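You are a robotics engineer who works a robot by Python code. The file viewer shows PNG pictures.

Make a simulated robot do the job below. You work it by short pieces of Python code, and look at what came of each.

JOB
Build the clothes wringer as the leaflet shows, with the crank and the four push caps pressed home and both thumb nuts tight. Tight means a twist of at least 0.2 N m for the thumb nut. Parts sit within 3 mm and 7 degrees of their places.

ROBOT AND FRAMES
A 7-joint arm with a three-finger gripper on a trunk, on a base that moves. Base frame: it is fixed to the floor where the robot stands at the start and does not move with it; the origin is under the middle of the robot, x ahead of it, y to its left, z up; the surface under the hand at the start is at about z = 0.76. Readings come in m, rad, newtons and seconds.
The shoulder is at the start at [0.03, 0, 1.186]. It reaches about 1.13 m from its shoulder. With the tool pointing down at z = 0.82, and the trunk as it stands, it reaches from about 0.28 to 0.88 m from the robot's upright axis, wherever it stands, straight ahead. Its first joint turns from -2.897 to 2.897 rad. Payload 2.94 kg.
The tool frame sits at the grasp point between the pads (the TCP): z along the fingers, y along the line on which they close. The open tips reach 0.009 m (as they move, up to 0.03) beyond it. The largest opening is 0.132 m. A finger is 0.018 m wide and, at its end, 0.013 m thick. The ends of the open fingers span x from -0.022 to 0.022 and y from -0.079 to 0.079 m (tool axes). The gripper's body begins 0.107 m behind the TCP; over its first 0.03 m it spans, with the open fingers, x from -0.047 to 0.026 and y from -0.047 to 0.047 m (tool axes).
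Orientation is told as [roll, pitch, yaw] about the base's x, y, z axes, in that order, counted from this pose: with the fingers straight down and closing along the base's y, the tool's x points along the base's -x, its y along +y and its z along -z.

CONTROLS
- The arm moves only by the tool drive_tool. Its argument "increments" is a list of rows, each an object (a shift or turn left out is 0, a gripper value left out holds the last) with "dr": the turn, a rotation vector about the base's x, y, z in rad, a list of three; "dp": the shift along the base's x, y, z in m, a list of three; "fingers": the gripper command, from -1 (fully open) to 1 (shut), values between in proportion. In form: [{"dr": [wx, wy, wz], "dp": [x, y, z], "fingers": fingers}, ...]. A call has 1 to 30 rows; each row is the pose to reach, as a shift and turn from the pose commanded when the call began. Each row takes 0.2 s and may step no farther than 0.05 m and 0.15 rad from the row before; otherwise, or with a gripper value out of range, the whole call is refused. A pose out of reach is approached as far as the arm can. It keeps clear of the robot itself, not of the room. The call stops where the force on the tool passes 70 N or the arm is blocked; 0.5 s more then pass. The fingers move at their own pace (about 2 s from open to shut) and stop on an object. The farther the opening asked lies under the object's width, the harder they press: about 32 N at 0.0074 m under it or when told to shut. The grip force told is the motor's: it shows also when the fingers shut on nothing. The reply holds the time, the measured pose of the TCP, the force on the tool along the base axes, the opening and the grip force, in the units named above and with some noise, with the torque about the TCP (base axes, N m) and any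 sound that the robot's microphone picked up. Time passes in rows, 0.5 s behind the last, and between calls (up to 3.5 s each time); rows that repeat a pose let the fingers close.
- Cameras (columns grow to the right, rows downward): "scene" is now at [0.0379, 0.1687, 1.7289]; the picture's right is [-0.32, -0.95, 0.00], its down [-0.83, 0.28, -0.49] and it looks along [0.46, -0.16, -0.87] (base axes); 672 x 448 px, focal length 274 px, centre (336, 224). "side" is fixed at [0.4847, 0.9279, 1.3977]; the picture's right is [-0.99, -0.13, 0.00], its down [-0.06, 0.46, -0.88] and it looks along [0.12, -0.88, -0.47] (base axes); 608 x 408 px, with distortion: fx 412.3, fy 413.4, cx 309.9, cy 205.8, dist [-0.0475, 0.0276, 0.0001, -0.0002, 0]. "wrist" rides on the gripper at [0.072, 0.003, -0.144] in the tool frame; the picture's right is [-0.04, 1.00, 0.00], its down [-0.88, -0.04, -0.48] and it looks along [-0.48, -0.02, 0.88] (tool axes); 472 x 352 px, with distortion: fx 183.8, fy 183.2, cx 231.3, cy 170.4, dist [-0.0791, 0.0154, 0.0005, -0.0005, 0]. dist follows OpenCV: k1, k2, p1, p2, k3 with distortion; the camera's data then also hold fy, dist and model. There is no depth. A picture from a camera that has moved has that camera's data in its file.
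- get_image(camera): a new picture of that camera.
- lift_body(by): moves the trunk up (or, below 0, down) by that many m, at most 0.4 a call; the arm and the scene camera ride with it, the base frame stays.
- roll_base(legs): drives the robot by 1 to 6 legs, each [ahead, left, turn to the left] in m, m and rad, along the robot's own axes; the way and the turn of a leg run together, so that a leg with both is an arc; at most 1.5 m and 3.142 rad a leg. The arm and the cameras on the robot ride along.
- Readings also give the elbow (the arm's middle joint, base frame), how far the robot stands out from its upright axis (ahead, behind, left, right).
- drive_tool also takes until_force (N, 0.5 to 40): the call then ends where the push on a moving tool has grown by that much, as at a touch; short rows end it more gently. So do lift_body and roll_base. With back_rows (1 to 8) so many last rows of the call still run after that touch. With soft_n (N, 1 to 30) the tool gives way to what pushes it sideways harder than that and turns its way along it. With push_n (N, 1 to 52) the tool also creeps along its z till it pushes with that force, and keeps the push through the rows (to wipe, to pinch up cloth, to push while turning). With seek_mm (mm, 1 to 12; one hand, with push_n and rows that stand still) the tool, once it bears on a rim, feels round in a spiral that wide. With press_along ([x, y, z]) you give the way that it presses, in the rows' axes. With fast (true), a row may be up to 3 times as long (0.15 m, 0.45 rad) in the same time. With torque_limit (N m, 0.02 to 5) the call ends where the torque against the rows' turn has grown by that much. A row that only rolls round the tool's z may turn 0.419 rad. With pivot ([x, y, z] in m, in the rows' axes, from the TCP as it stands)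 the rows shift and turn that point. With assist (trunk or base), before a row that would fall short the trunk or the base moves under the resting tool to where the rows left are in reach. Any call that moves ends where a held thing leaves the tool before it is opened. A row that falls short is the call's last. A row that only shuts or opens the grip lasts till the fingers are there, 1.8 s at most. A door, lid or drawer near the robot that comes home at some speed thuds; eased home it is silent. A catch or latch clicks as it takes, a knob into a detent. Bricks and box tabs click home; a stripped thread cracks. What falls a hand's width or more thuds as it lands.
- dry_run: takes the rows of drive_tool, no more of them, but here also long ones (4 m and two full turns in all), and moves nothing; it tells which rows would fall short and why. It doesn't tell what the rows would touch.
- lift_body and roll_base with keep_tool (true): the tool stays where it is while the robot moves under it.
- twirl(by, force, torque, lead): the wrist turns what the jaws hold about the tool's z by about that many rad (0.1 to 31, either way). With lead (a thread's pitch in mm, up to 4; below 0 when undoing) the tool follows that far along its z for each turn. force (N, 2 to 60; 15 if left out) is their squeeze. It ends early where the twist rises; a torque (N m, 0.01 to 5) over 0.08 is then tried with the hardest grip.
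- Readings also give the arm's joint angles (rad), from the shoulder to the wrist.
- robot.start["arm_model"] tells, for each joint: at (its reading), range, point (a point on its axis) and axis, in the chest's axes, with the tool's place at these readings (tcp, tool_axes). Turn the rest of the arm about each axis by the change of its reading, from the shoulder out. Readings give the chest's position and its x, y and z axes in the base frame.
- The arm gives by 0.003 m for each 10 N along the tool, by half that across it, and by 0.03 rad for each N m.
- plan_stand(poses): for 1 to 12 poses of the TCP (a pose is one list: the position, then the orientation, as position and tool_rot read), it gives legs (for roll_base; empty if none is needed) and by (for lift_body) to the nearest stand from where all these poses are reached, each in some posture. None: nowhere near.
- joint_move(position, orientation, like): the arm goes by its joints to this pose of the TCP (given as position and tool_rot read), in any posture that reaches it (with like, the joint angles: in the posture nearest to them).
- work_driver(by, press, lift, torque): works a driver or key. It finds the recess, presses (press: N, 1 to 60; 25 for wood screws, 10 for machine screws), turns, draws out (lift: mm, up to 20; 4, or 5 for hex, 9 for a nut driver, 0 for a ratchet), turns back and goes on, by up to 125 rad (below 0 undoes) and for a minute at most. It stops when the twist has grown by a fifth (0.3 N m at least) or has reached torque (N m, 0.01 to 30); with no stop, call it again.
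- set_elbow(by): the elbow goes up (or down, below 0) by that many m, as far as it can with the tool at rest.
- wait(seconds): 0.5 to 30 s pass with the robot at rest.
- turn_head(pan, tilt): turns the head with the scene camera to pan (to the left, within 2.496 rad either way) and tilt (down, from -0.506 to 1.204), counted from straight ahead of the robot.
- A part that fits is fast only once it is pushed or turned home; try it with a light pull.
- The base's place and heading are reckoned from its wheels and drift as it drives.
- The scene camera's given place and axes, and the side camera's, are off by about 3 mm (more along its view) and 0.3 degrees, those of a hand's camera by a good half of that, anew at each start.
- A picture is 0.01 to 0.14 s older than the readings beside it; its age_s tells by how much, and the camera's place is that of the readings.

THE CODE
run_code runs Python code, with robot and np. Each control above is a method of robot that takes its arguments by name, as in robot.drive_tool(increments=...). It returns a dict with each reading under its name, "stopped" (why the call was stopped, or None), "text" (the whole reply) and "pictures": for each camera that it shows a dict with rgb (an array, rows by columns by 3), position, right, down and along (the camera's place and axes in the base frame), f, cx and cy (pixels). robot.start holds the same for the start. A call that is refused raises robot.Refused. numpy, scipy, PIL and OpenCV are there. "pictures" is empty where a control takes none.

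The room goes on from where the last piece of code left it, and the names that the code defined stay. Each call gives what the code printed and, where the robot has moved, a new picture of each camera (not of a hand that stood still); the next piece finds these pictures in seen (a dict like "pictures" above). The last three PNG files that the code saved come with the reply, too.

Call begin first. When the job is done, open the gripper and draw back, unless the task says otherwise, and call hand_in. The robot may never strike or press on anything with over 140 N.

Request:
begin()

```text
The code runs in /workdir/runs/start0.
clock: 0.0
position: [0.4783, -0.141, 1.1351]
tool_rot: [0.0, 0.002, 0.001]
wrist_force: [0.8, 0.6, 0.4]
wrist_torque: [-0.02, -0.02, 0.0]
gripper_width: 0.132
gripper_force: 0.0
joint angles: [0.307, -0.042, 0.375, 1.847, 0.0, 0.96, -0.307]
elbow: [0.1301, -0.0312, 1.609]
trunk travel left (down, up): [-0.25, 0.29]
robot x, y, heading: [0.0002, 0.0, 0.002]
stands out: [0.538, 0.27, 0.274, 0.27]
chest position: [0.0038, 0.0013, 1.1859]
chest axes: [[1.0, 0.0, -0.0033], [0.0, 1.0, -0.0001], [0.0033, 0.0001, 1.0]]
head pan, tilt: [-0.33, 1.059]
at 0 s; pictures: scene, wrist, side
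```

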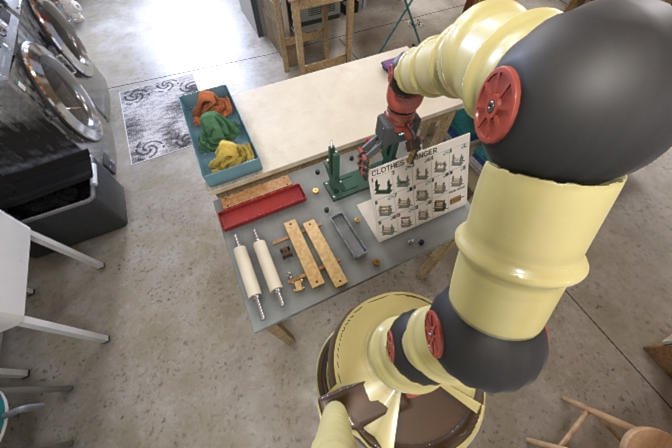

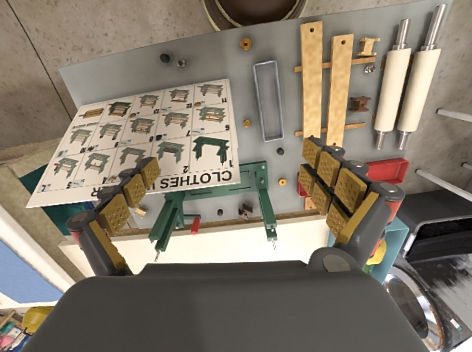

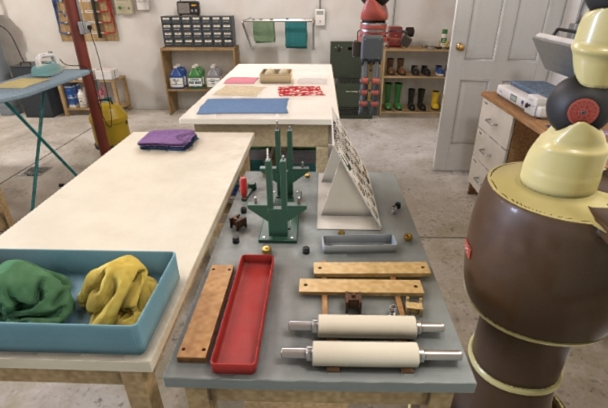

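```python
import numpy as np, cv2, time
from PIL import Image
print(robot.start.keys())
for k,v in robot.start.items():
    if k not in('pictures',): print(k, v)
for c,p in robot.start['pictures'].items():
    print(c,{k:(v if k!='rgb' else v.shape) for k,v in p.items()})
def save(img,name,s=1,box=None):
    im=img
    if box is not None:
        im=img[box[1]:box[3],box[0]:box[2]]
    im=cv2.resize(im,None,fx=s,fy=s,interpolation=cv2.INTER_CUBIC)
    Image.fromarray(im).save(name)
P=robot.start['pictures']
save(P['scene']['rgb'],'a.png',4,(200,120,490,340))
save(P['wrist']['rgb'][::-1,::-1].copy(),'b.png',3)
save(P['side']['rgb'],'c.png',3,(150,100,490,400))
```

```text
dict_keys(['stopped', 'text', 'clock', 'position', 'tool_rot', 'wrist_force', 'wrist_torque', 'gripper_width', 'gripper_force', 'joint angles', 'elbow', 'trunk travel left (down, up)', 'robot x, y, heading', 'stands out', 'chest position', 'chest axes', 'head pan, tilt', 'pictures', 'arm_model'])
stopped None
text clock: 0.0
position: [0.4783, -0.141, 1.1351]
tool_rot: [0.0, 0.002, 0.001]
wrist_force: [0.8, 0.6, 0.4]
wrist_torque: [-0.02, -0.02, 0.0]
gripper_width: 0.132
gripper_force: 0.0
joint angles: [0.307, -0.042, 0.375, 1.847, 0.0, 0.96, -0.307]
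elbow: [0.1301, -0.0312, 1.609]
trunk travel left (down, up): [-0.25, 0.29]
robot x, y, heading: [0.0002, 0.0, 0.002]
stands out: [0.538, 0.27, 0.274, 0.27]
chest position: [0.0038, 0.0013, 1.1859]
chest axes: [[1.0, 0.0, -0.0033], [0.0, 1.0, -0.0001], [0.0033, 0.0001, 1.0]]
head pan, tilt: [-0.33, 1.059]
clock 0.0
position [0.4783, -0.141, 1.1351]
tool_rot [0.0, 0.002, 0.001]
wrist_force [0.8, 0.6, 0.4]
wrist_torque [-0.02, -0.02, 0.0]
gripper_width 0.132
gripper_force 0.0
joint angles [0.307, -0.042, 0.375, 1.847, 0.0, 0.96, -0.307]
elbow [0.1301, -0.0312, 1.609]
trunk travel left (down, up) [-0.25, 0.29]
robot x, y, heading [0.0002, 0.0, 0.002]
stands out [0.538, 0.27, 0.274, 0.27]
chest position [0.0038, 0.0013, 1.1859]
chest axes [[1.0, 0.0, -0.0033], [0.0, 1.0, -0.0001], [0.0033, 0.0001, 1.0]]
head pan, tilt [-0.33, 1.059]
arm_model {'at': [0.30665, -0.04154, 0.37437, 1.84673, 0.0007, 0.95993, -0.30718], 'range': [[-2.86234, 2.86234], [-1.46608, 2.05949], [-0.45379, 1.65806], [0.03491, 2.56563], [-2.86234, 2.86234], [-2.00713, 2.00713], [-3.00197, 3.00197]], 'point': [[0.0267, -0.0001, -0.1768], [0.0261, -0.0001, 0.0012], [0.0165, 0.0027, 0.2245], [0.1229, -0.0312, 0.4226], [0.249, -0.0711, 0.3816], [0.4691, -0.1406, 0.2218], [0.4695, -0.1406, 0.1518]], 'axis': [[0.0033, 0.0001, -1.0], [0.3019, 0.9533, 0.0011], [0.3019, 0.9533, 0.0011], [0.3019, 0.9533, 0.0011], [0.7839, -0.2476, -0.5694], [0.3023, 0.9532, 0.0017], [0.0055, 0.0, -1.0]], 'slides': [False, False, False, False, False, False, False], 'tcp': [0.4705, -0.1406, -0.0462], 'tool_axes': [[-1.0, 0.0, -0.0055], [0.0, 1.0, 0.0], [0.0055, 0.0, -1.0]]}
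scene {'position': array([0.0379, 0.1687, 1.7289]), 'right': array([-0.3243, -0.9459,  0.0011]), 'down': array([-0.8267,  0.2829, -0.4864]), 'along': array([ 0.4597, -0.1587, -0.8738]), 'f': 273.6, 'cx': 336.0, 'cy': 224.0, 'age_s': 0.09, 'rgb': (448, 672, 3)}
wrist {'position': array([ 0.4057, -0.1379,  1.2789]), 'right': array([4.410e-02, 9.991e-01, 1.000e-04]), 'down': array([ 0.8787, -0.0389,  0.4757]), 'along': array([ 0.4753, -0.021 , -0.8796]), 'f': 183.8, 'cx': 231.3, 'cy': 170.4, 'fy': 183.2, 'dist': array([-0.0791,  0.0154,  0.0005, -0.0005,  0.    ]), 'model': 'radial', 'age_s': 0.096, 'rgb': (352, 472, 3)}
side {'position': array([0.4847, 0.9279, 1.3977]), 'right': array([-0.9912, -0.132 ,  0.    ]), 'down': array([-0.0616,  0.4629, -0.8843]), 'along': array([ 0.1167, -0.8765, -0.467 ]), 'f': 412.3, 'cx': 309.9, 'cy': 205.8, 'fy': 413.4, 'dist': array([-0.0475,  0.0276,  0.0001, -0.0002,  0.    ]), 'model': 'radial', 'age_s': 0.097, 'rgb': (408, 608, 3)}
at 0 s; pictures: a.png, b.png, c.png
```

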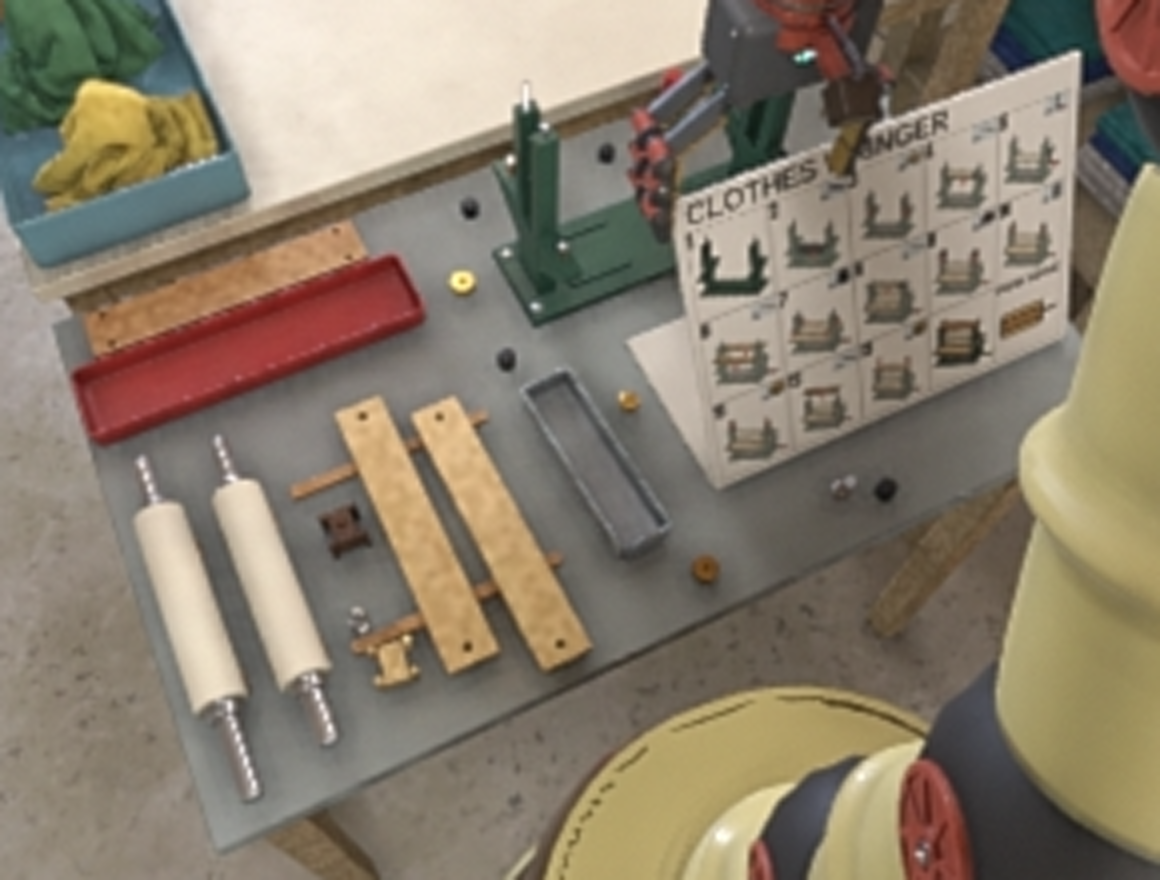

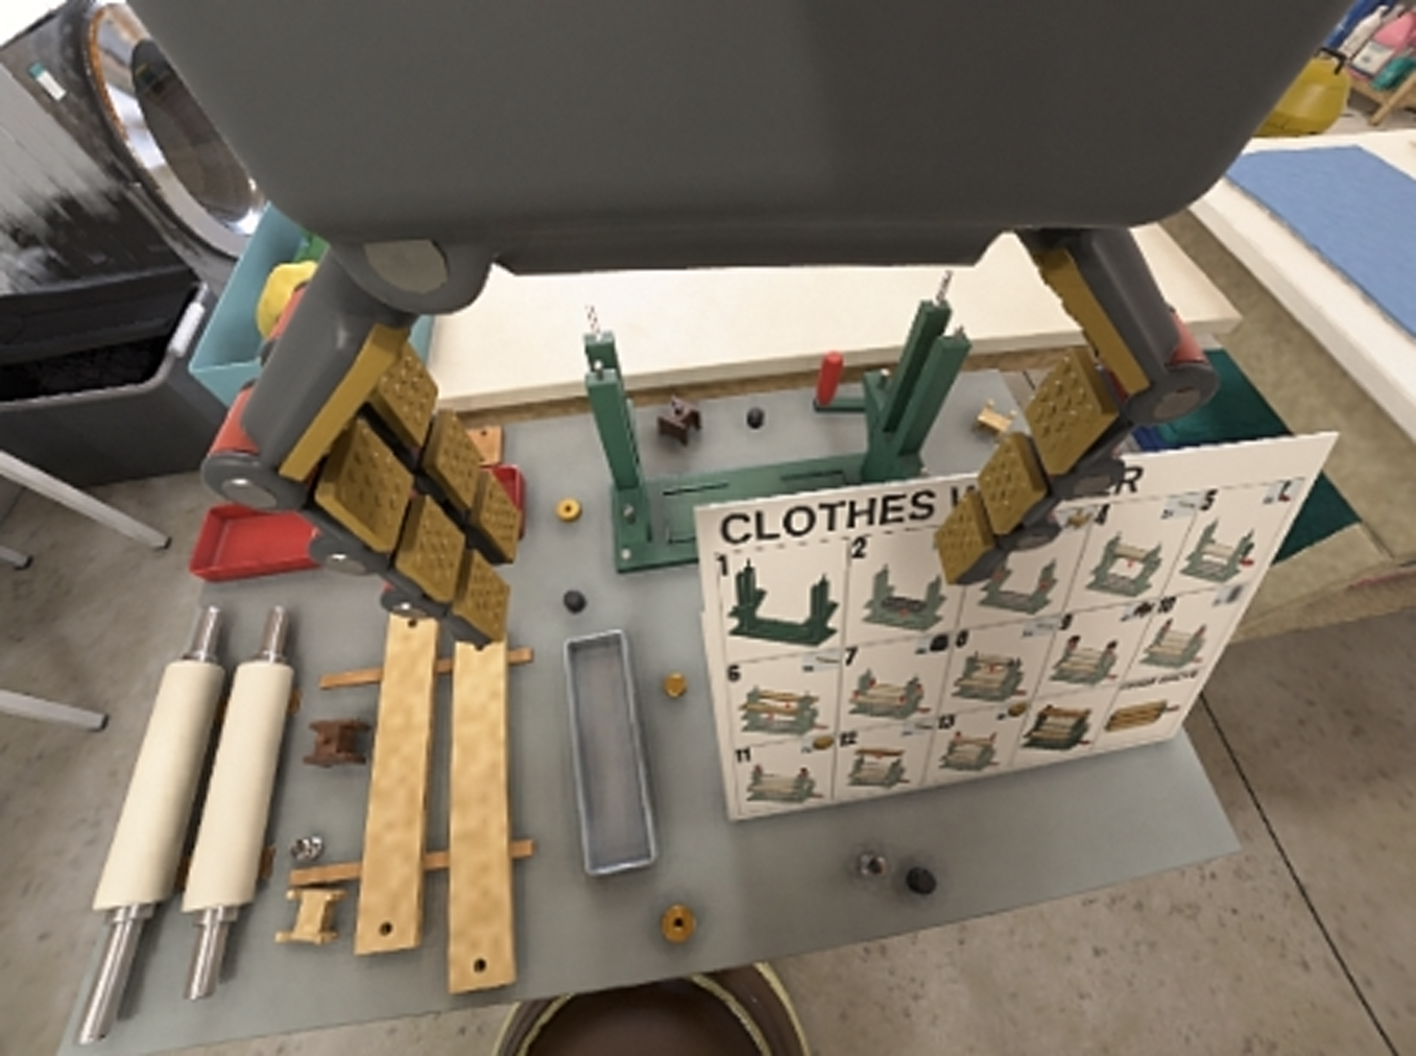

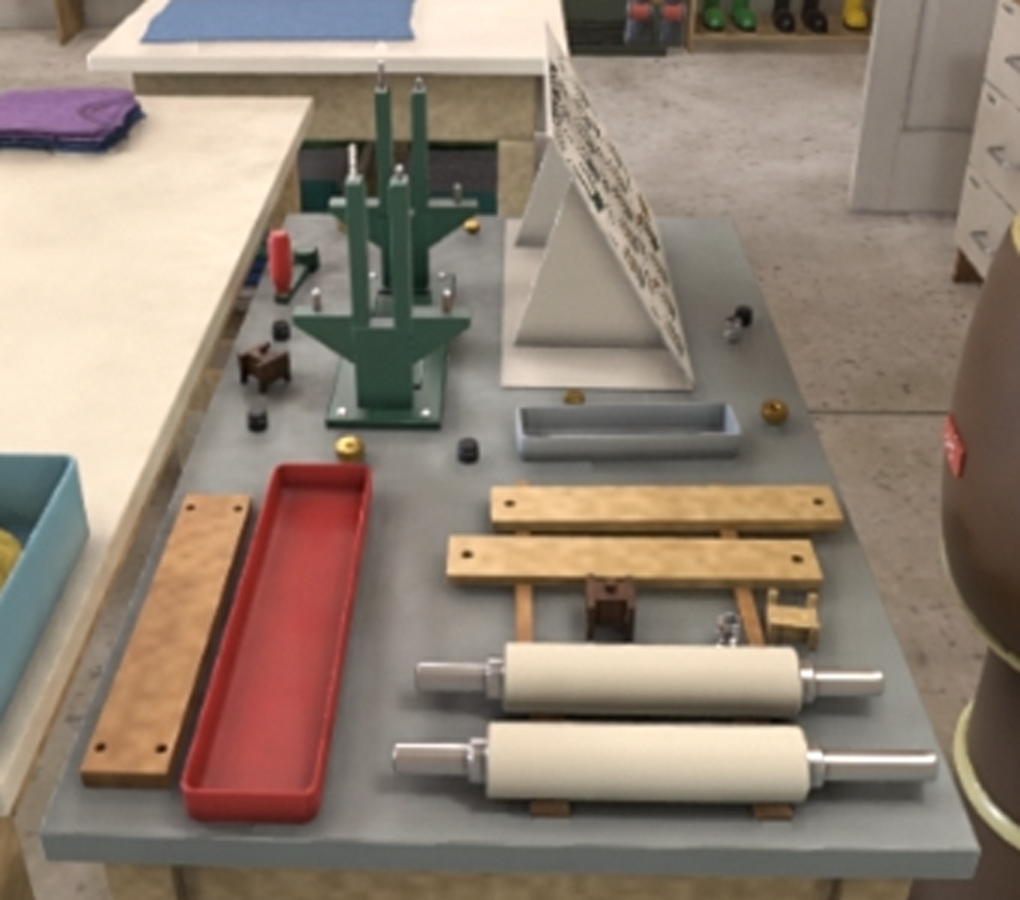

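```python
from scipy.spatial.transform import Rotation as Rot
R0=np.diag([-1.,1,-1])
def rpy2R(r): return Rot.from_euler('xyz',r).as_matrix()@R0
def R2rpy(R): return Rot.from_matrix(R@R0.T).as_euler('xyz')
def K(p):
    return np.array([[p['f'],0,p['cx']],[0,p.get('fy',p['f']),p['cy']],[0,0,1.]]), np.array(p.get('dist',np.zeros(5)),float)
def camR(p):
    M=np.array([p['right'],p['down'],p['along']]).T
    U,_,Vt=np.linalg.svd(M); return U@Vt
def ray(p,uv):
    k,d=K(p)
    n=cv2.undistortPointsIter(np.array([[uv]],float),k,d,None,None,(cv2.TERM_CRITERIA_COUNT|cv2.TERM_CRITERIA_EPS,50,1e-9))[0,0]
    v=camR(p)@np.array([n[0],n[1],1.]); return np.array(p['position'],float),v/np.linalg.norm(v)
def proj(p,X):
    X=np.atleast_2d(np.array(X,float)); k,d=K(p)
    Xc=(X-np.array(p['position']))@camR(p)
    uv,_=cv2.projectPoints(Xc,np.zeros(3),np.zeros(3),k,d)
    return uv[:,0]
def onz(p,uv,z):
    o,v=ray(p,uv); return o+v*(z-o[2])/v[2]
def tri(obs):
    A=np.zeros((3,3));b=np.zeros(3)
    for p,uv in obs:
        o,v=ray(p,uv); M=np.eye(3)-np.outer(v,v); A+=M;b+=M@o
    X=np.linalg.solve(A,b)
    return X,[np.round(proj(p,X)[0]-np.array(uv),1) for p,uv in obs]
np.set_printoptions(precision=4,suppress=True,linewidth=150)
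S=lambda x,y:(200+(x+.5)/4-.5,120+(y+.5)/4-.5)
W=lambda x,y:(471-((x+.5)/3-.5),351-((y+.5)/3-.5))
C=lambda x,y:(150+(x+.5)/3-.5,100+(y+.5)/3-.5)
sc,wr,sd=P['scene'],P['wrist'],P['side']
for n,o in dict(
 leafTL=[(sc,S(672,197)),(wr,W(695,507)),(sd,C(548,135))],
 leafTR=[(sc,S(1080,52)),(wr,W(1338,433)),(sd,C(547,22))],
 leafBL=[(sc,S(720,487)),(wr,W(730,820)),(sd,C(692,385))],
 leafBR=[(sc,S(1062,340)),(wr,W(1178,738))],
 studL=[(sc,S(526,84)),(wr,W(590,307)),(sd,C(352,147))],
 studR=[(wr,W(948,272)),(sd,C(381,62))],
 nut1=[(sc,S(462,281)),(wr,W(568,509)),(sd,C(349,445))],
 nut2=[(sc,S(705,568)),(wr,W(678,923)),(sd,C(775,409))],
 tabcorner=[(sc,S(218,852)),(sd,C(978,848))],
 tabcorner2=[(sc,S(55,325)),(sd,C(44,830))],
 ).items():
    print(n,*tri(o))
```

```text
leafTL [ 0.5669 -0.1283  1.0257] [array([1.2, 0.9]), array([1.9, 0.8]), array([-0.9, -0.3])]
leafTR [ 0.6028 -0.5367  1.0271] [array([0.6, 1. ]), array([ 2.6, -0.7]), array([-0.8, -1.4])]
leafBL [ 0.416  -0.1444  0.7659] [array([ 0.7, -0.1]), array([0.9, 0.1]), array([-0.1,  0.2])]
leafBR [ 0.4525 -0.5437  0.7842] [array([ 1.3, -1.2]), array([ 2.7, -1. ])]
studL [ 0.7295 -0.0575  1.0293] [array([ 1.7, -0.4]), array([2.5, 0. ]), array([-0.7,  0.7])]
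studR [ 0.7567 -0.3193  1.0302] [array([ 0.1, -0.3]), array([-0.1, -0.2])]
nut1 [0.7277 0.0188 0.7736] [array([ 1.6, -0.3]), array([ 1.7, -0.1]), array([-0.7,  0.7])]
nut2 [ 0.341  -0.098   0.7721] [array([ 1.2, -0.2]), array([ 1.7, -0.6]), array([-0.8,  0.4])]
tabcorner [0.2474 0.3823 0.761 ] [array([ 0.2, -0.8]), array([1.3, 0.7])]
tabcorner2 [0.8198 0.4477 0.7657] [array([-0. , -0.3]), array([0.5, 0.4])]
at 0 s; pictures: none, as the robot has not moved
```

```python
st={'r':robot.start,'f':-1.0}
def upd(r):
    st['r']=r; return r
def pos(): return np.array(st['r']['position'],float)
def Rm(): return rpy2R(st['r']['tool_rot'])
def brief(r=None):
    r=r or st['r']
    extra=[l for l in r['text'].split('\n') if not any(l.startswith(k) for k in('clock','position','tool_rot','wrist_force:','wrist_torque','gripper_','joint angles','elbow','trunk travel','robot x','stands out','chest','head pan'))]
    print('p',np.array(r['position']),'rpy',np.array(r['tool_rot']),'F',r['wrist_force'],'T',r['wrist_torque'],'w',r['gripper_width'],r['gripper_force'],'stop:',r['stopped'],extra)
def mkrows(dp,dr,step=0.04,rstep=0.12,f=None,hold=0):
    dp=np.array(dp,float);dr=np.array(dr,float)
    n=max(1,int(np.ceil(np.linalg.norm(dp)/step-1e-6)),int(np.ceil(np.linalg.norm(dr)/rstep-1e-6)))
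    rows=[{'dp':(dp*i/n).tolist(),'dr':(dr*i/n).tolist()} for i in range(1,n+1)]
    rows+= [dict(rows[-1]) for _ in range(hold)]
    if f is not None:
        for r in rows:r['fingers']=float(f)
    return rows
def rel(dp=(0,0,0),dr=(0,0,0),step=0.04,rstep=0.12,f=None,hold=0,v=True,**kw):
    dp=np.array(dp,float);dr=np.array(dr,float)
    n=len(mkrows(dp,dr,step,rstep)); k=int(np.ceil(n/(30-hold)))
    for i in range(k):
        r=upd(robot.drive_tool(increments=mkrows(dp/k,dr/k,step,rstep,f,hold if i==k-1 else 0),**kw))
        if r['stopped']: break
    if v or r['stopped']: brief()
    return r
def delta(p,R):
    dp=np.zeros(3) if p is None else np.array(p,float)-pos()
    if R is None: dr=np.zeros(3)
    else:
        R=np.array(R,float)
        if R.shape==(3,): R=rpy2R(R)
        dr=Rot.from_matrix(R@Rm().T).as_rotvec()
    return dp,dr
def go(p=None,R=None,**kw):
    dp,dr=delta(p,R); r=rel(dp,dr,**kw)
    if r['stopped']: raise RuntimeError('stopped: '+str(r['stopped']))
    return r
def dry(p,R=None):
    dp,dr=delta(p,R)
    rows=mkrows(dp,dr,0.06,0.15)
    print(robot.dry_run(increments=rows)['text'])
def pic(c='wrist'):
    r=robot.get_image(camera=c); return r['pictures'][c]
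def ypr(yaw=0,pitch=0,roll=0):
    return Rot.from_euler('xyz',[roll,pitch,yaw],degrees=True).as_matrix()@R0
LO=np.array([0.5669,-0.1283,1.0257]); LU=np.array([0.036,-0.4084,0]);LU/=np.linalg.norm(LU)
LV=np.array([0.416,-0.1444,0.7659])-LO; LV-=LU*(LV@LU); print(np.linalg.norm(LV)); LV/=np.linalg.norm(LV)
LN=np.cross(LV,LU); print(LU,LV,LN)
tp=LO+LU*0.2+LV*0.15+LN*0.10
print(tp)
dry([0.40,-0.25,1.08],ypr(5,-25))
dry(tp,ypr(5,-25))
print(robot.get_image(camera='wrist').keys())
```

```text
0.3008625761014537
[ 0.0878 -0.9961  0.    ] [-0.5024 -0.0443 -0.8635] [-0.8602 -0.0758  0.5043]
[ 0.4231 -0.3418  0.9466]
every row is in reach
every row is in reach
dict_keys(['stopped', 'text', 'taken', 'pictures'])
at 0 s; pictures: scene, wrist, side
```

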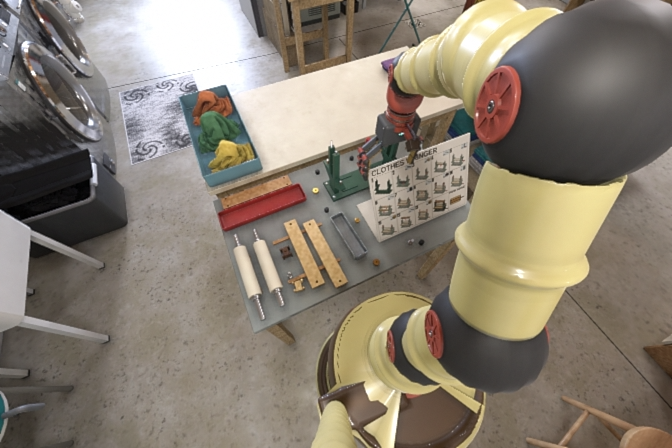

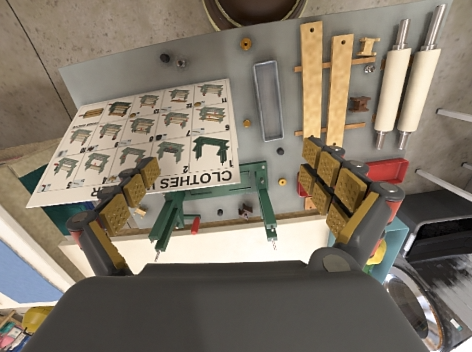

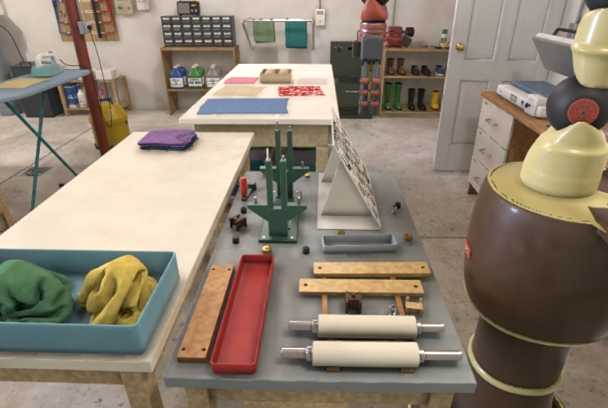

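```python
go([0.42,-0.28,1.10],ypr(5,-25))
go(LO+LU*0.2+LV*0.13+LN*0.07,ypr(5,-28),hold=2)
p=pic()
def rect(p,O,U,V,u0,u1,v0,v1,s):
    us=np.arange(u0,u1,1/s); vs=np.arange(v0,v1,1/s)
    uu,vv=np.meshgrid(us,vs)
    X=O+uu[...,None]*U+vv[...,None]*V
    uv=proj(p,X.reshape(-1,3)).reshape(uu.shape+(2,)).astype(np.float32)
    return cv2.remap(p['rgb'],uv[...,0],uv[...,1],cv2.INTER_LANCZOS4)
save(rect(p,LO,LU,LV,-0.02,0.43,-0.02,0.32,3000),'a.png')
```

```text
p [ 0.4172 -0.2779  1.1026] rpy [ 0.    -0.436  0.081] F [-0.5, 0.0, 0.3] T [-0.02, 0.01, -0.01] w 0.132 0.0 stop: None ["joints allow a turn about the tool's z of: [4.363, -1.745]"]
p [ 0.46   -0.34    0.9473] rpy [ 0.    -0.49   0.093] F [-0.3, -0.5, -0.3] T [0.0, 0.0, 0.01] w 0.132 0.1 stop: None ['mean force: [0.19, -0.23, -0.29]', "joints allow a turn about the tool's z of: [5.236, -1.571]"]
at 4 s; pictures: scene, wrist, side, a.png
```

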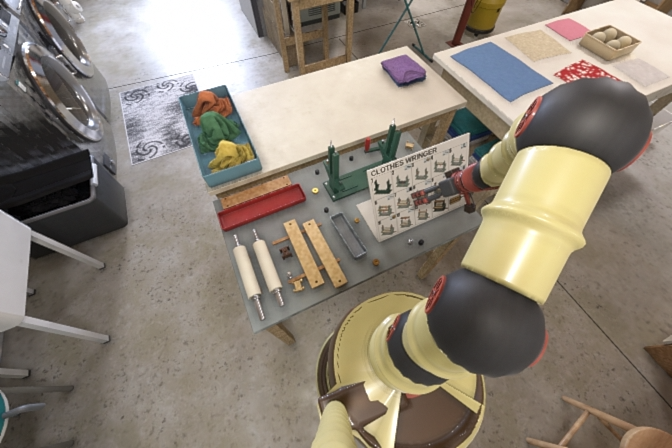

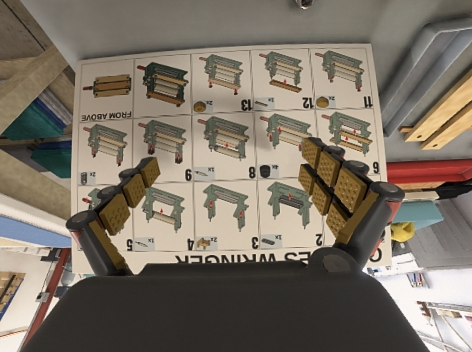

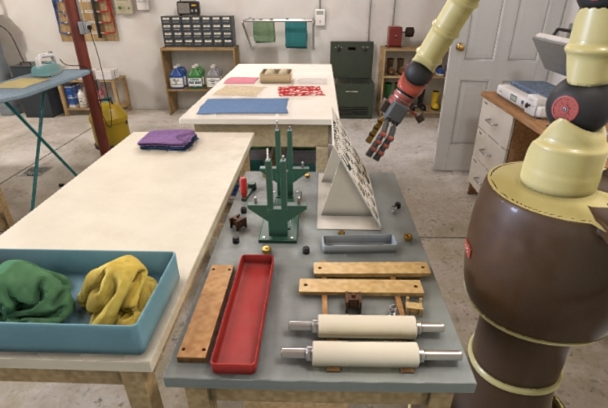

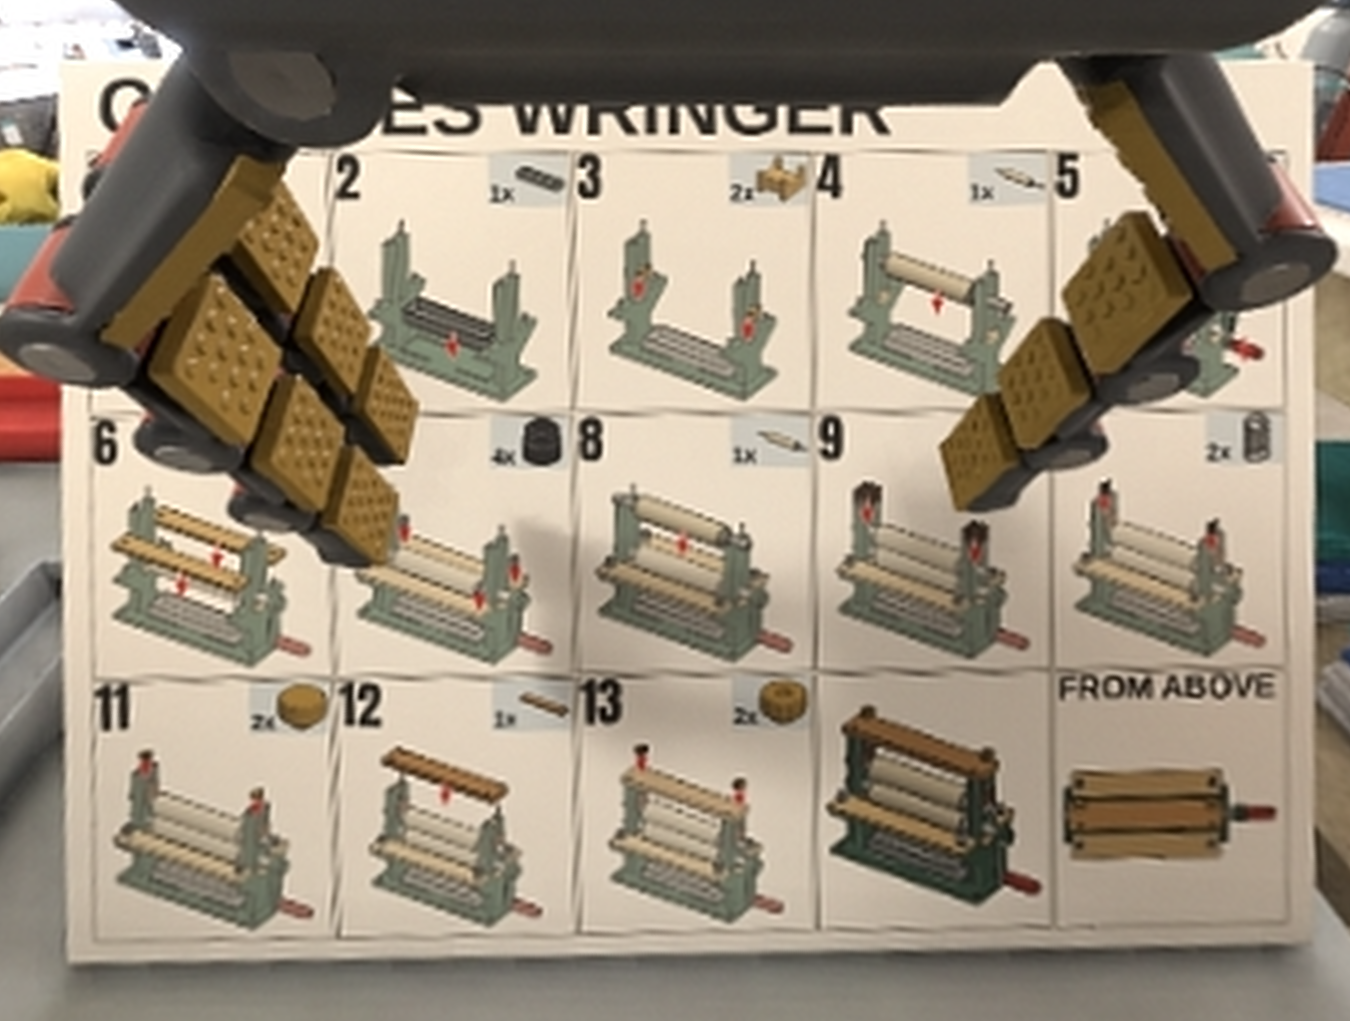

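```python
scan=[]
for v,us in ((0.11,[0.2,0.12,0.06]),(0.03,[0.05,0.09,0.13,0.17,0.21,0.25,0.29,0.33,0.37]),(0.11,[0.36,0.32,0.28,0.24,0.2,0.16,0.12,0.08]),(0.19,[0.06,0.10,0.14,0.18,0.22,0.26,0.3,0.34,0.37])):
    for u in us:
        go(LO+LU*u+LV*v+LN*0.042,ypr(5,-28),v=False,step=0.03)
        scan.append((u,v,pic()))
brief()
go(LO+LU*0.3+LV*0.1+LN*0.12,ypr(5,-28))
def panel(i):
    r,c=divmod(i,5); return (0.010+c*0.080,0.010+(c+1)*0.080+0.002,0.028+r*0.087,0.028+(r+1)*0.087+0.002)
def sr(i,s=6000):
    u0,u1,v0,v1=panel(i); uc,vc=(u0+u1)/2,(v0+v1)/2
    c=[q for q in scan if abs(q[0]-uc)<0.045 and 0.0<vc-q[1]<0.1]
    c.sort(key=lambda q:abs(q[0]-uc))
    ims=[rect(q[2],LO,LU,LV,u0,u1,v0,v1,s) for q in c]
    g0=cv2.cvtColor(ims[0],cv2.COLOR_RGB2GRAY).astype(np.float32)
    acc=[ims[0].astype(np.float32)]
    for im in ims[1:]:
        H=np.eye(3,dtype=np.float32)
        try:
            cc,H=cv2.findTransformECC(g0,cv2.cvtColor(im,cv2.COLOR_RGB2GRAY).astype(np.float32),H,cv2.MOTION_HOMOGRAPHY,(3,100,1e-5),None,5)
            if cc>0.9: acc.append(cv2.warpPerspective(im,H,g0.shape[::-1],flags=cv2.INTER_LINEAR+cv2.WARP_INVERSE_MAP,borderMode=cv2.BORDER_REPLICATE).astype(np.float32))
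        except Exception as e: pass
    a=np.mean(acc,0); a=a+0.8*(a-cv2.GaussianBlur(a,(0,0),4))
    return np.clip(a,0,255).astype(np.uint8)[:530,:490]
pn=[sr(i) for i in range(15)]
save(np.vstack([np.hstack(pn[0:3]),np.hstack(pn[3:6])]),'a.png')
save(np.vstack([np.hstack(pn[6:9]),np.hstack(pn[9:12])]),'b.png')
save(np.hstack(pn[12:15]),'c.png')
```

```text
p [ 0.4662 -0.5072  0.8808] rpy [ 0.001 -0.492  0.091] F [-0.7, 1.3, -0.1] T [-0.05, 0.0, -0.01] w 0.132 0.1 stop: None ["joints allow a turn about the tool's z of: [5.061, -1.222]"]
p [ 0.4394 -0.4405  0.9995] rpy [-0.004 -0.486  0.091] F [0.0, -0.5, -0.3] T [0.01, 0.03, 0.01] w 0.132 0.0 stop: None ["joints allow a turn about the tool's z of: [4.887, -1.396]"]
at 38 s; pictures: scene, wrist, side, a.png, b.png, c.png
```

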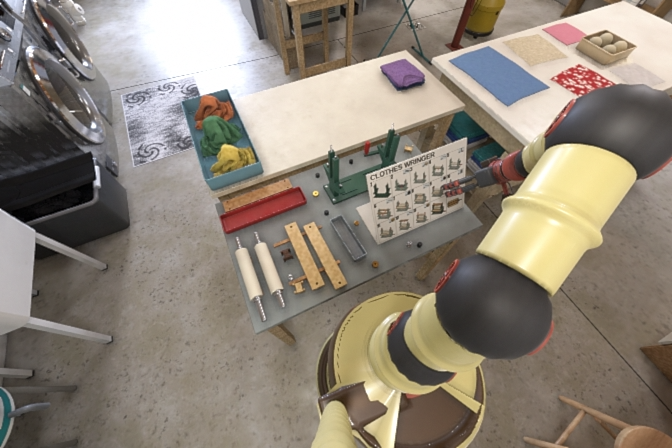

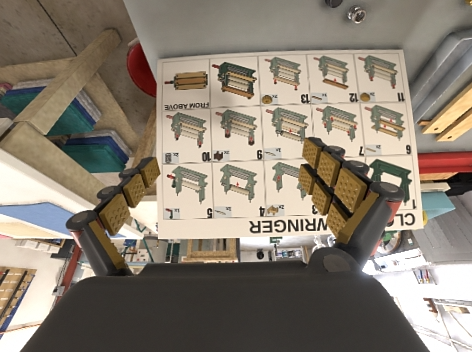

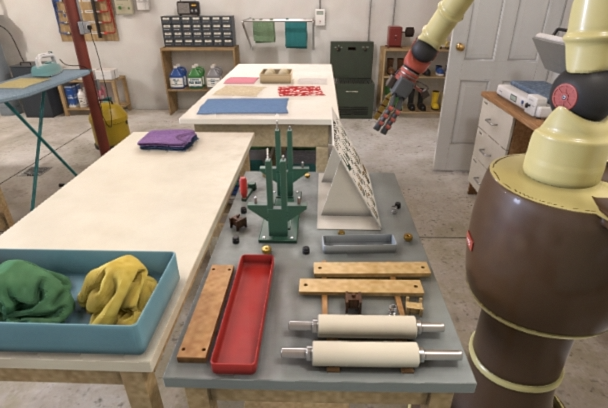

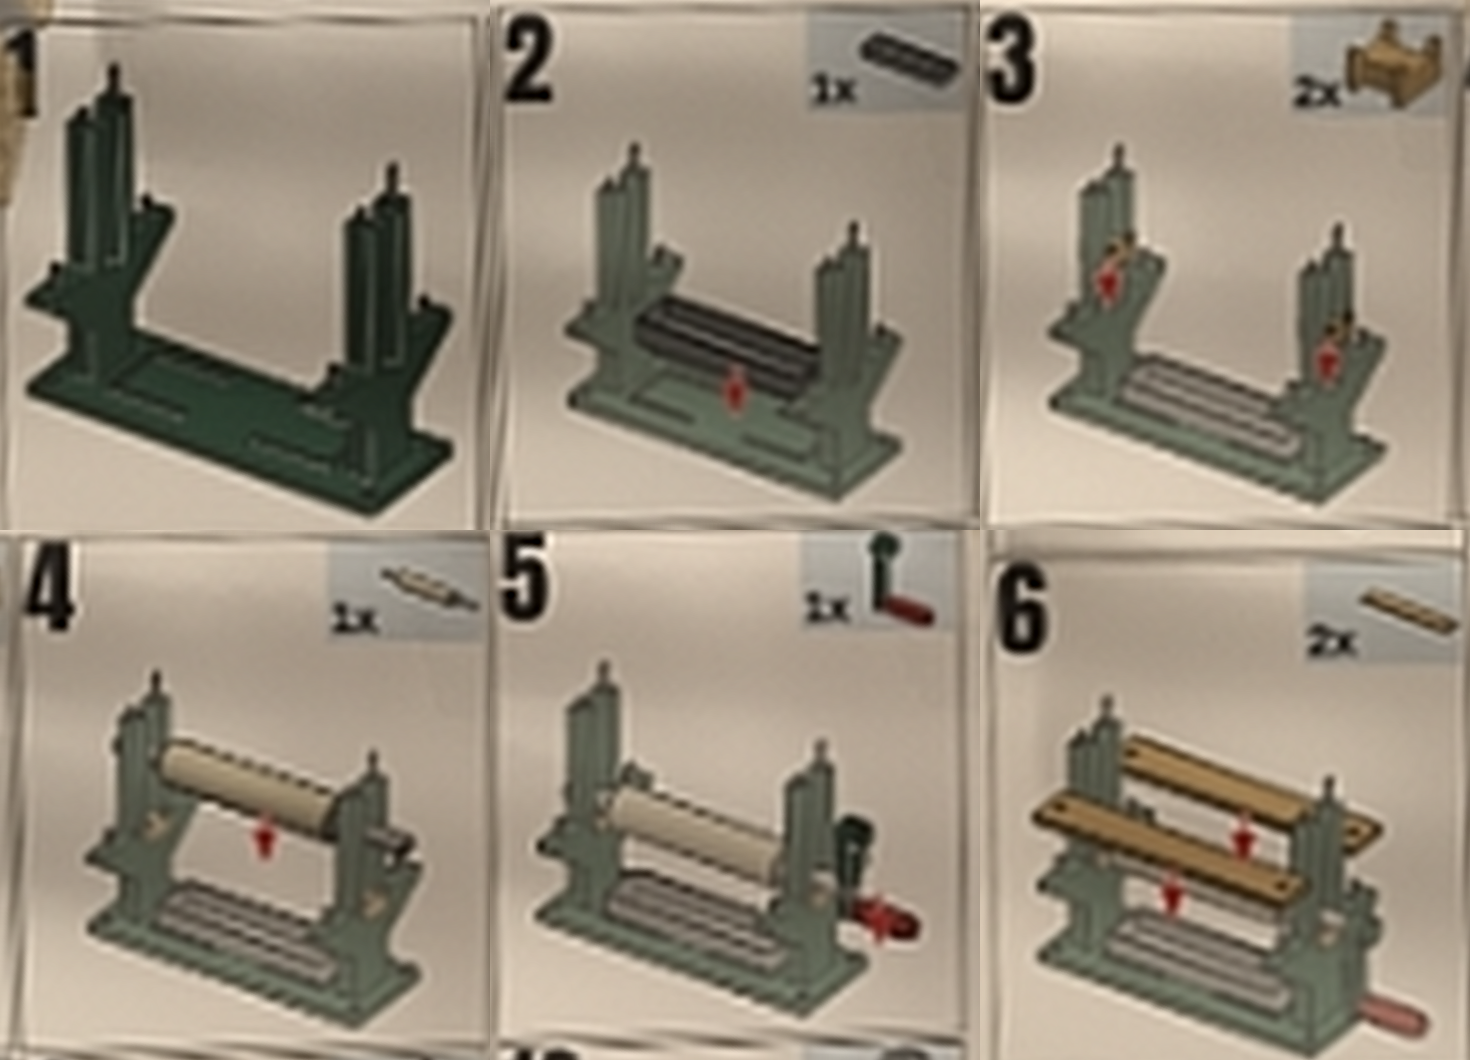

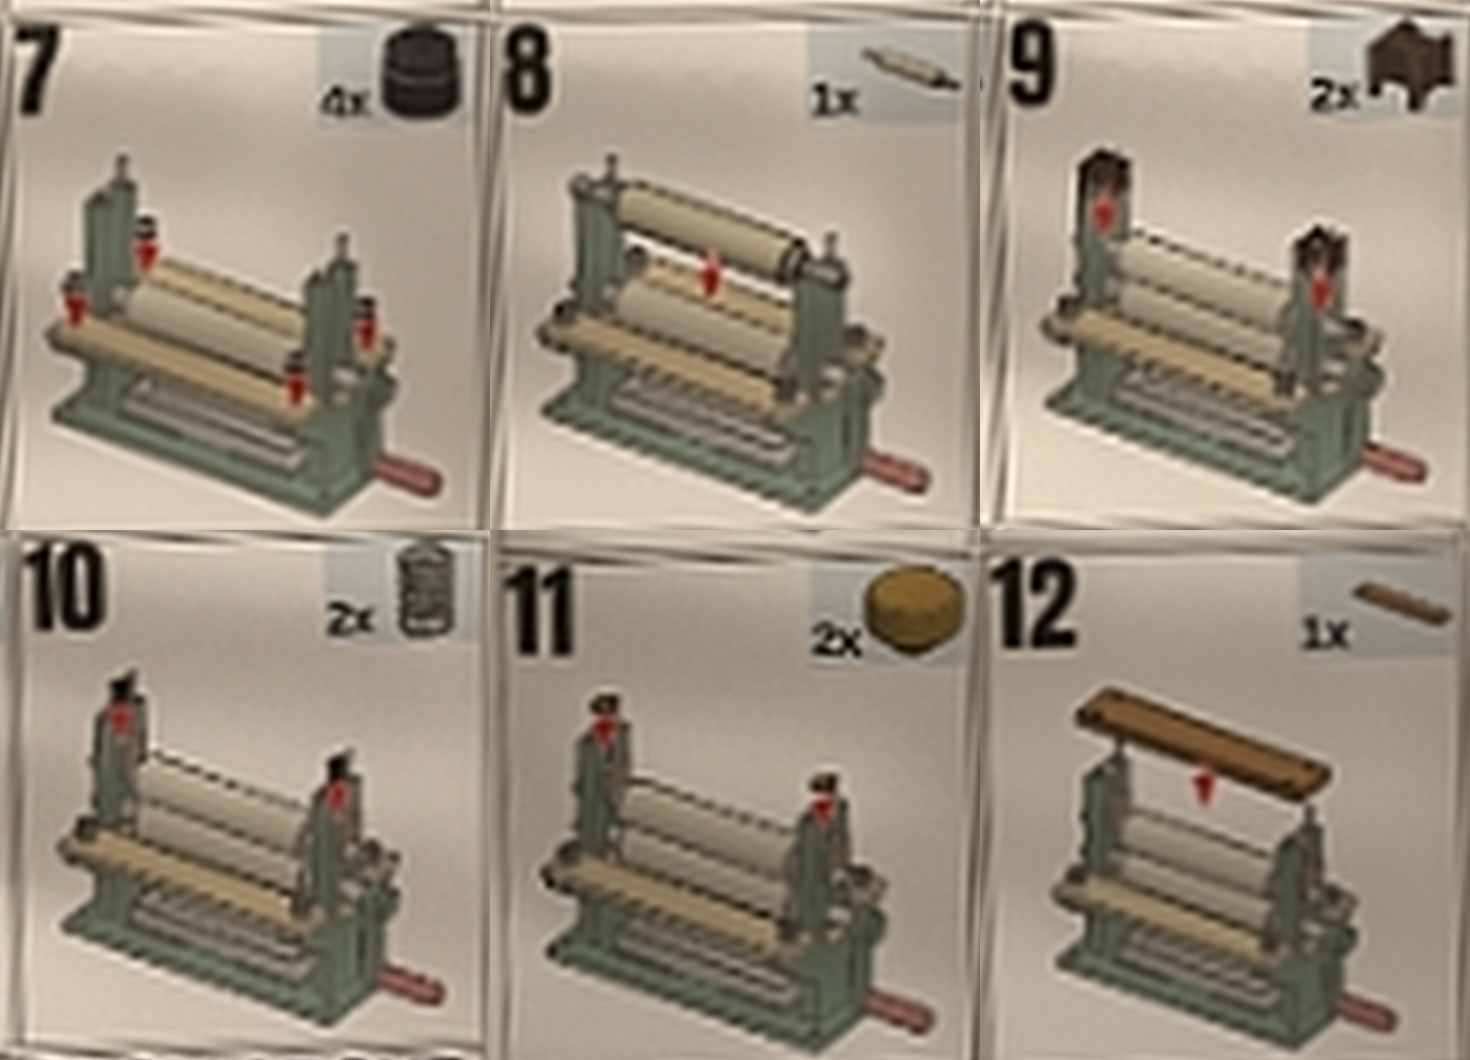

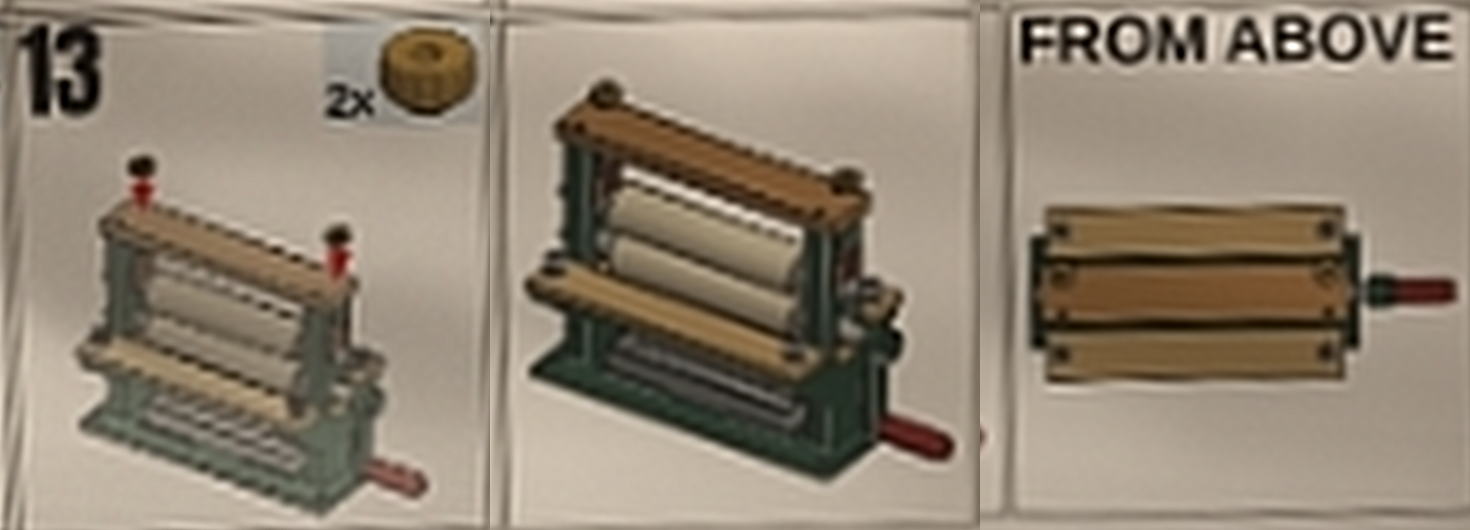

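```python
print(st['r']['text'])
views={}
def snap(name,s=3,fn=None):
    p=pic(); p['tcp']=pos(); p['R']=Rm(); views[name]=p
    if fn: save(p['rgb'][::-1,::-1].copy(),fn,s)
    return p
go([0.45,-0.40,1.12],ypr(5,-10),v=False)
go([0.70,-0.42,1.10],ypr(5,10),hold=2); snap('f1',3,'a.png')
go([0.76,-0.19,1.10],ypr(5,15),hold=2); snap('f2',3,'b.png')
go([0.74,0.05,1.10],ypr(5,15),hold=2); snap('f3',3,'c.png')
print(st['r']['text'])
```

```text
clock: 38.1
position: [0.4394, -0.4405, 0.9995]
tool_rot: [-0.004, -0.486, 0.091]
wrist_force: [0.0, -0.5, -0.3]
wrist_torque: [0.01, 0.03, 0.01]
gripper_width: 0.132
gripper_force: 0.0
joint angles: [1.009, 0.122, 0.822, 1.501, 0.806, 0.614, -1.751]
elbow: [0.1546, -0.1979, 1.5294]
joints allow a turn about the tool's z of: [4.887, -1.396]
trunk travel left (down, up): [-0.273, 0.267]
robot x, y, heading: [0.0002, 0.0, 0.002]
stands out: [0.459, 0.27, 0.272, 0.531]
chest position: [0.0025, -0.0015, 1.2078]
chest axes: [[1.0, 0.0, -0.0021], [0.0, 1.0, 0.0013], [0.0021, -0.0013, 1.0]]
head pan, tilt: [-0.33, 1.059]
p [ 0.702  -0.4183  1.1013] rpy [0.005 0.178 0.084] F [0.7, 0.4, 0.8] T [0.01, 0.0, 0.01] w 0.132 0.1 stop: None ['mean force: [0.17, 0.16, -0.05]', "joints allow a turn about the tool's z of: [3.491, -2.269]"]
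p [ 0.7592 -0.1903  1.0984] rpy [0.001 0.265 0.09 ] F [-0.2, -0.8, 0.8] T [0.0, 0.03, -0.01] w 0.132 0.0 stop: None ['mean force: [0.0, 0.32, 0.42]', "joints allow a turn about the tool's z of: [3.316, -2.618]"]
p [0.7398 0.0513 1.0989] rpy [0.001 0.26  0.084] F [-0.9, 0.3, 0.9] T [0.01, 0.03, 0.0] w 0.132 0.0 stop: None ['mean force: [-0.01, 0.25, -0.11]', "joints allow a turn about the tool's z of: [2.967, -2.967]"]
clock: 47.5
position: [0.7398, 0.0513, 1.0989]
tool_rot: [0.001, 0.26, 0.084]
wrist_force: [-0.9, 0.3, 0.9]
mean force: [-0.01, 0.25, -0.11]
wrist_torque: [0.01, 0.03, 0.0]
gripper_width: 0.132
gripper_force: 0.0
joint angles: [-0.072, 0.761, 0.253, 0.867, -0.002, 1.517, -0.01]
elbow: [0.3947, 0.0277, 1.451]
joints allow a turn about the tool's z of: [2.967, -2.967]
trunk travel left (down, up): [-0.269, 0.271]
robot x, y, heading: [0.0002, 0.0, 0.002]
stands out: [0.859, 0.27, 0.277, 0.27]
chest position: [0.0088, 0.0008, 1.2035]
chest axes: [[1.0, 0.0, -0.0066], [0.0, 1.0, -0.0013], [0.0066, 0.0013, 1.0]]
head pan, tilt: [-0.33, 1.059]
at 48 s; pictures: scene, wrist, side, a.png, b.png, c.png
```

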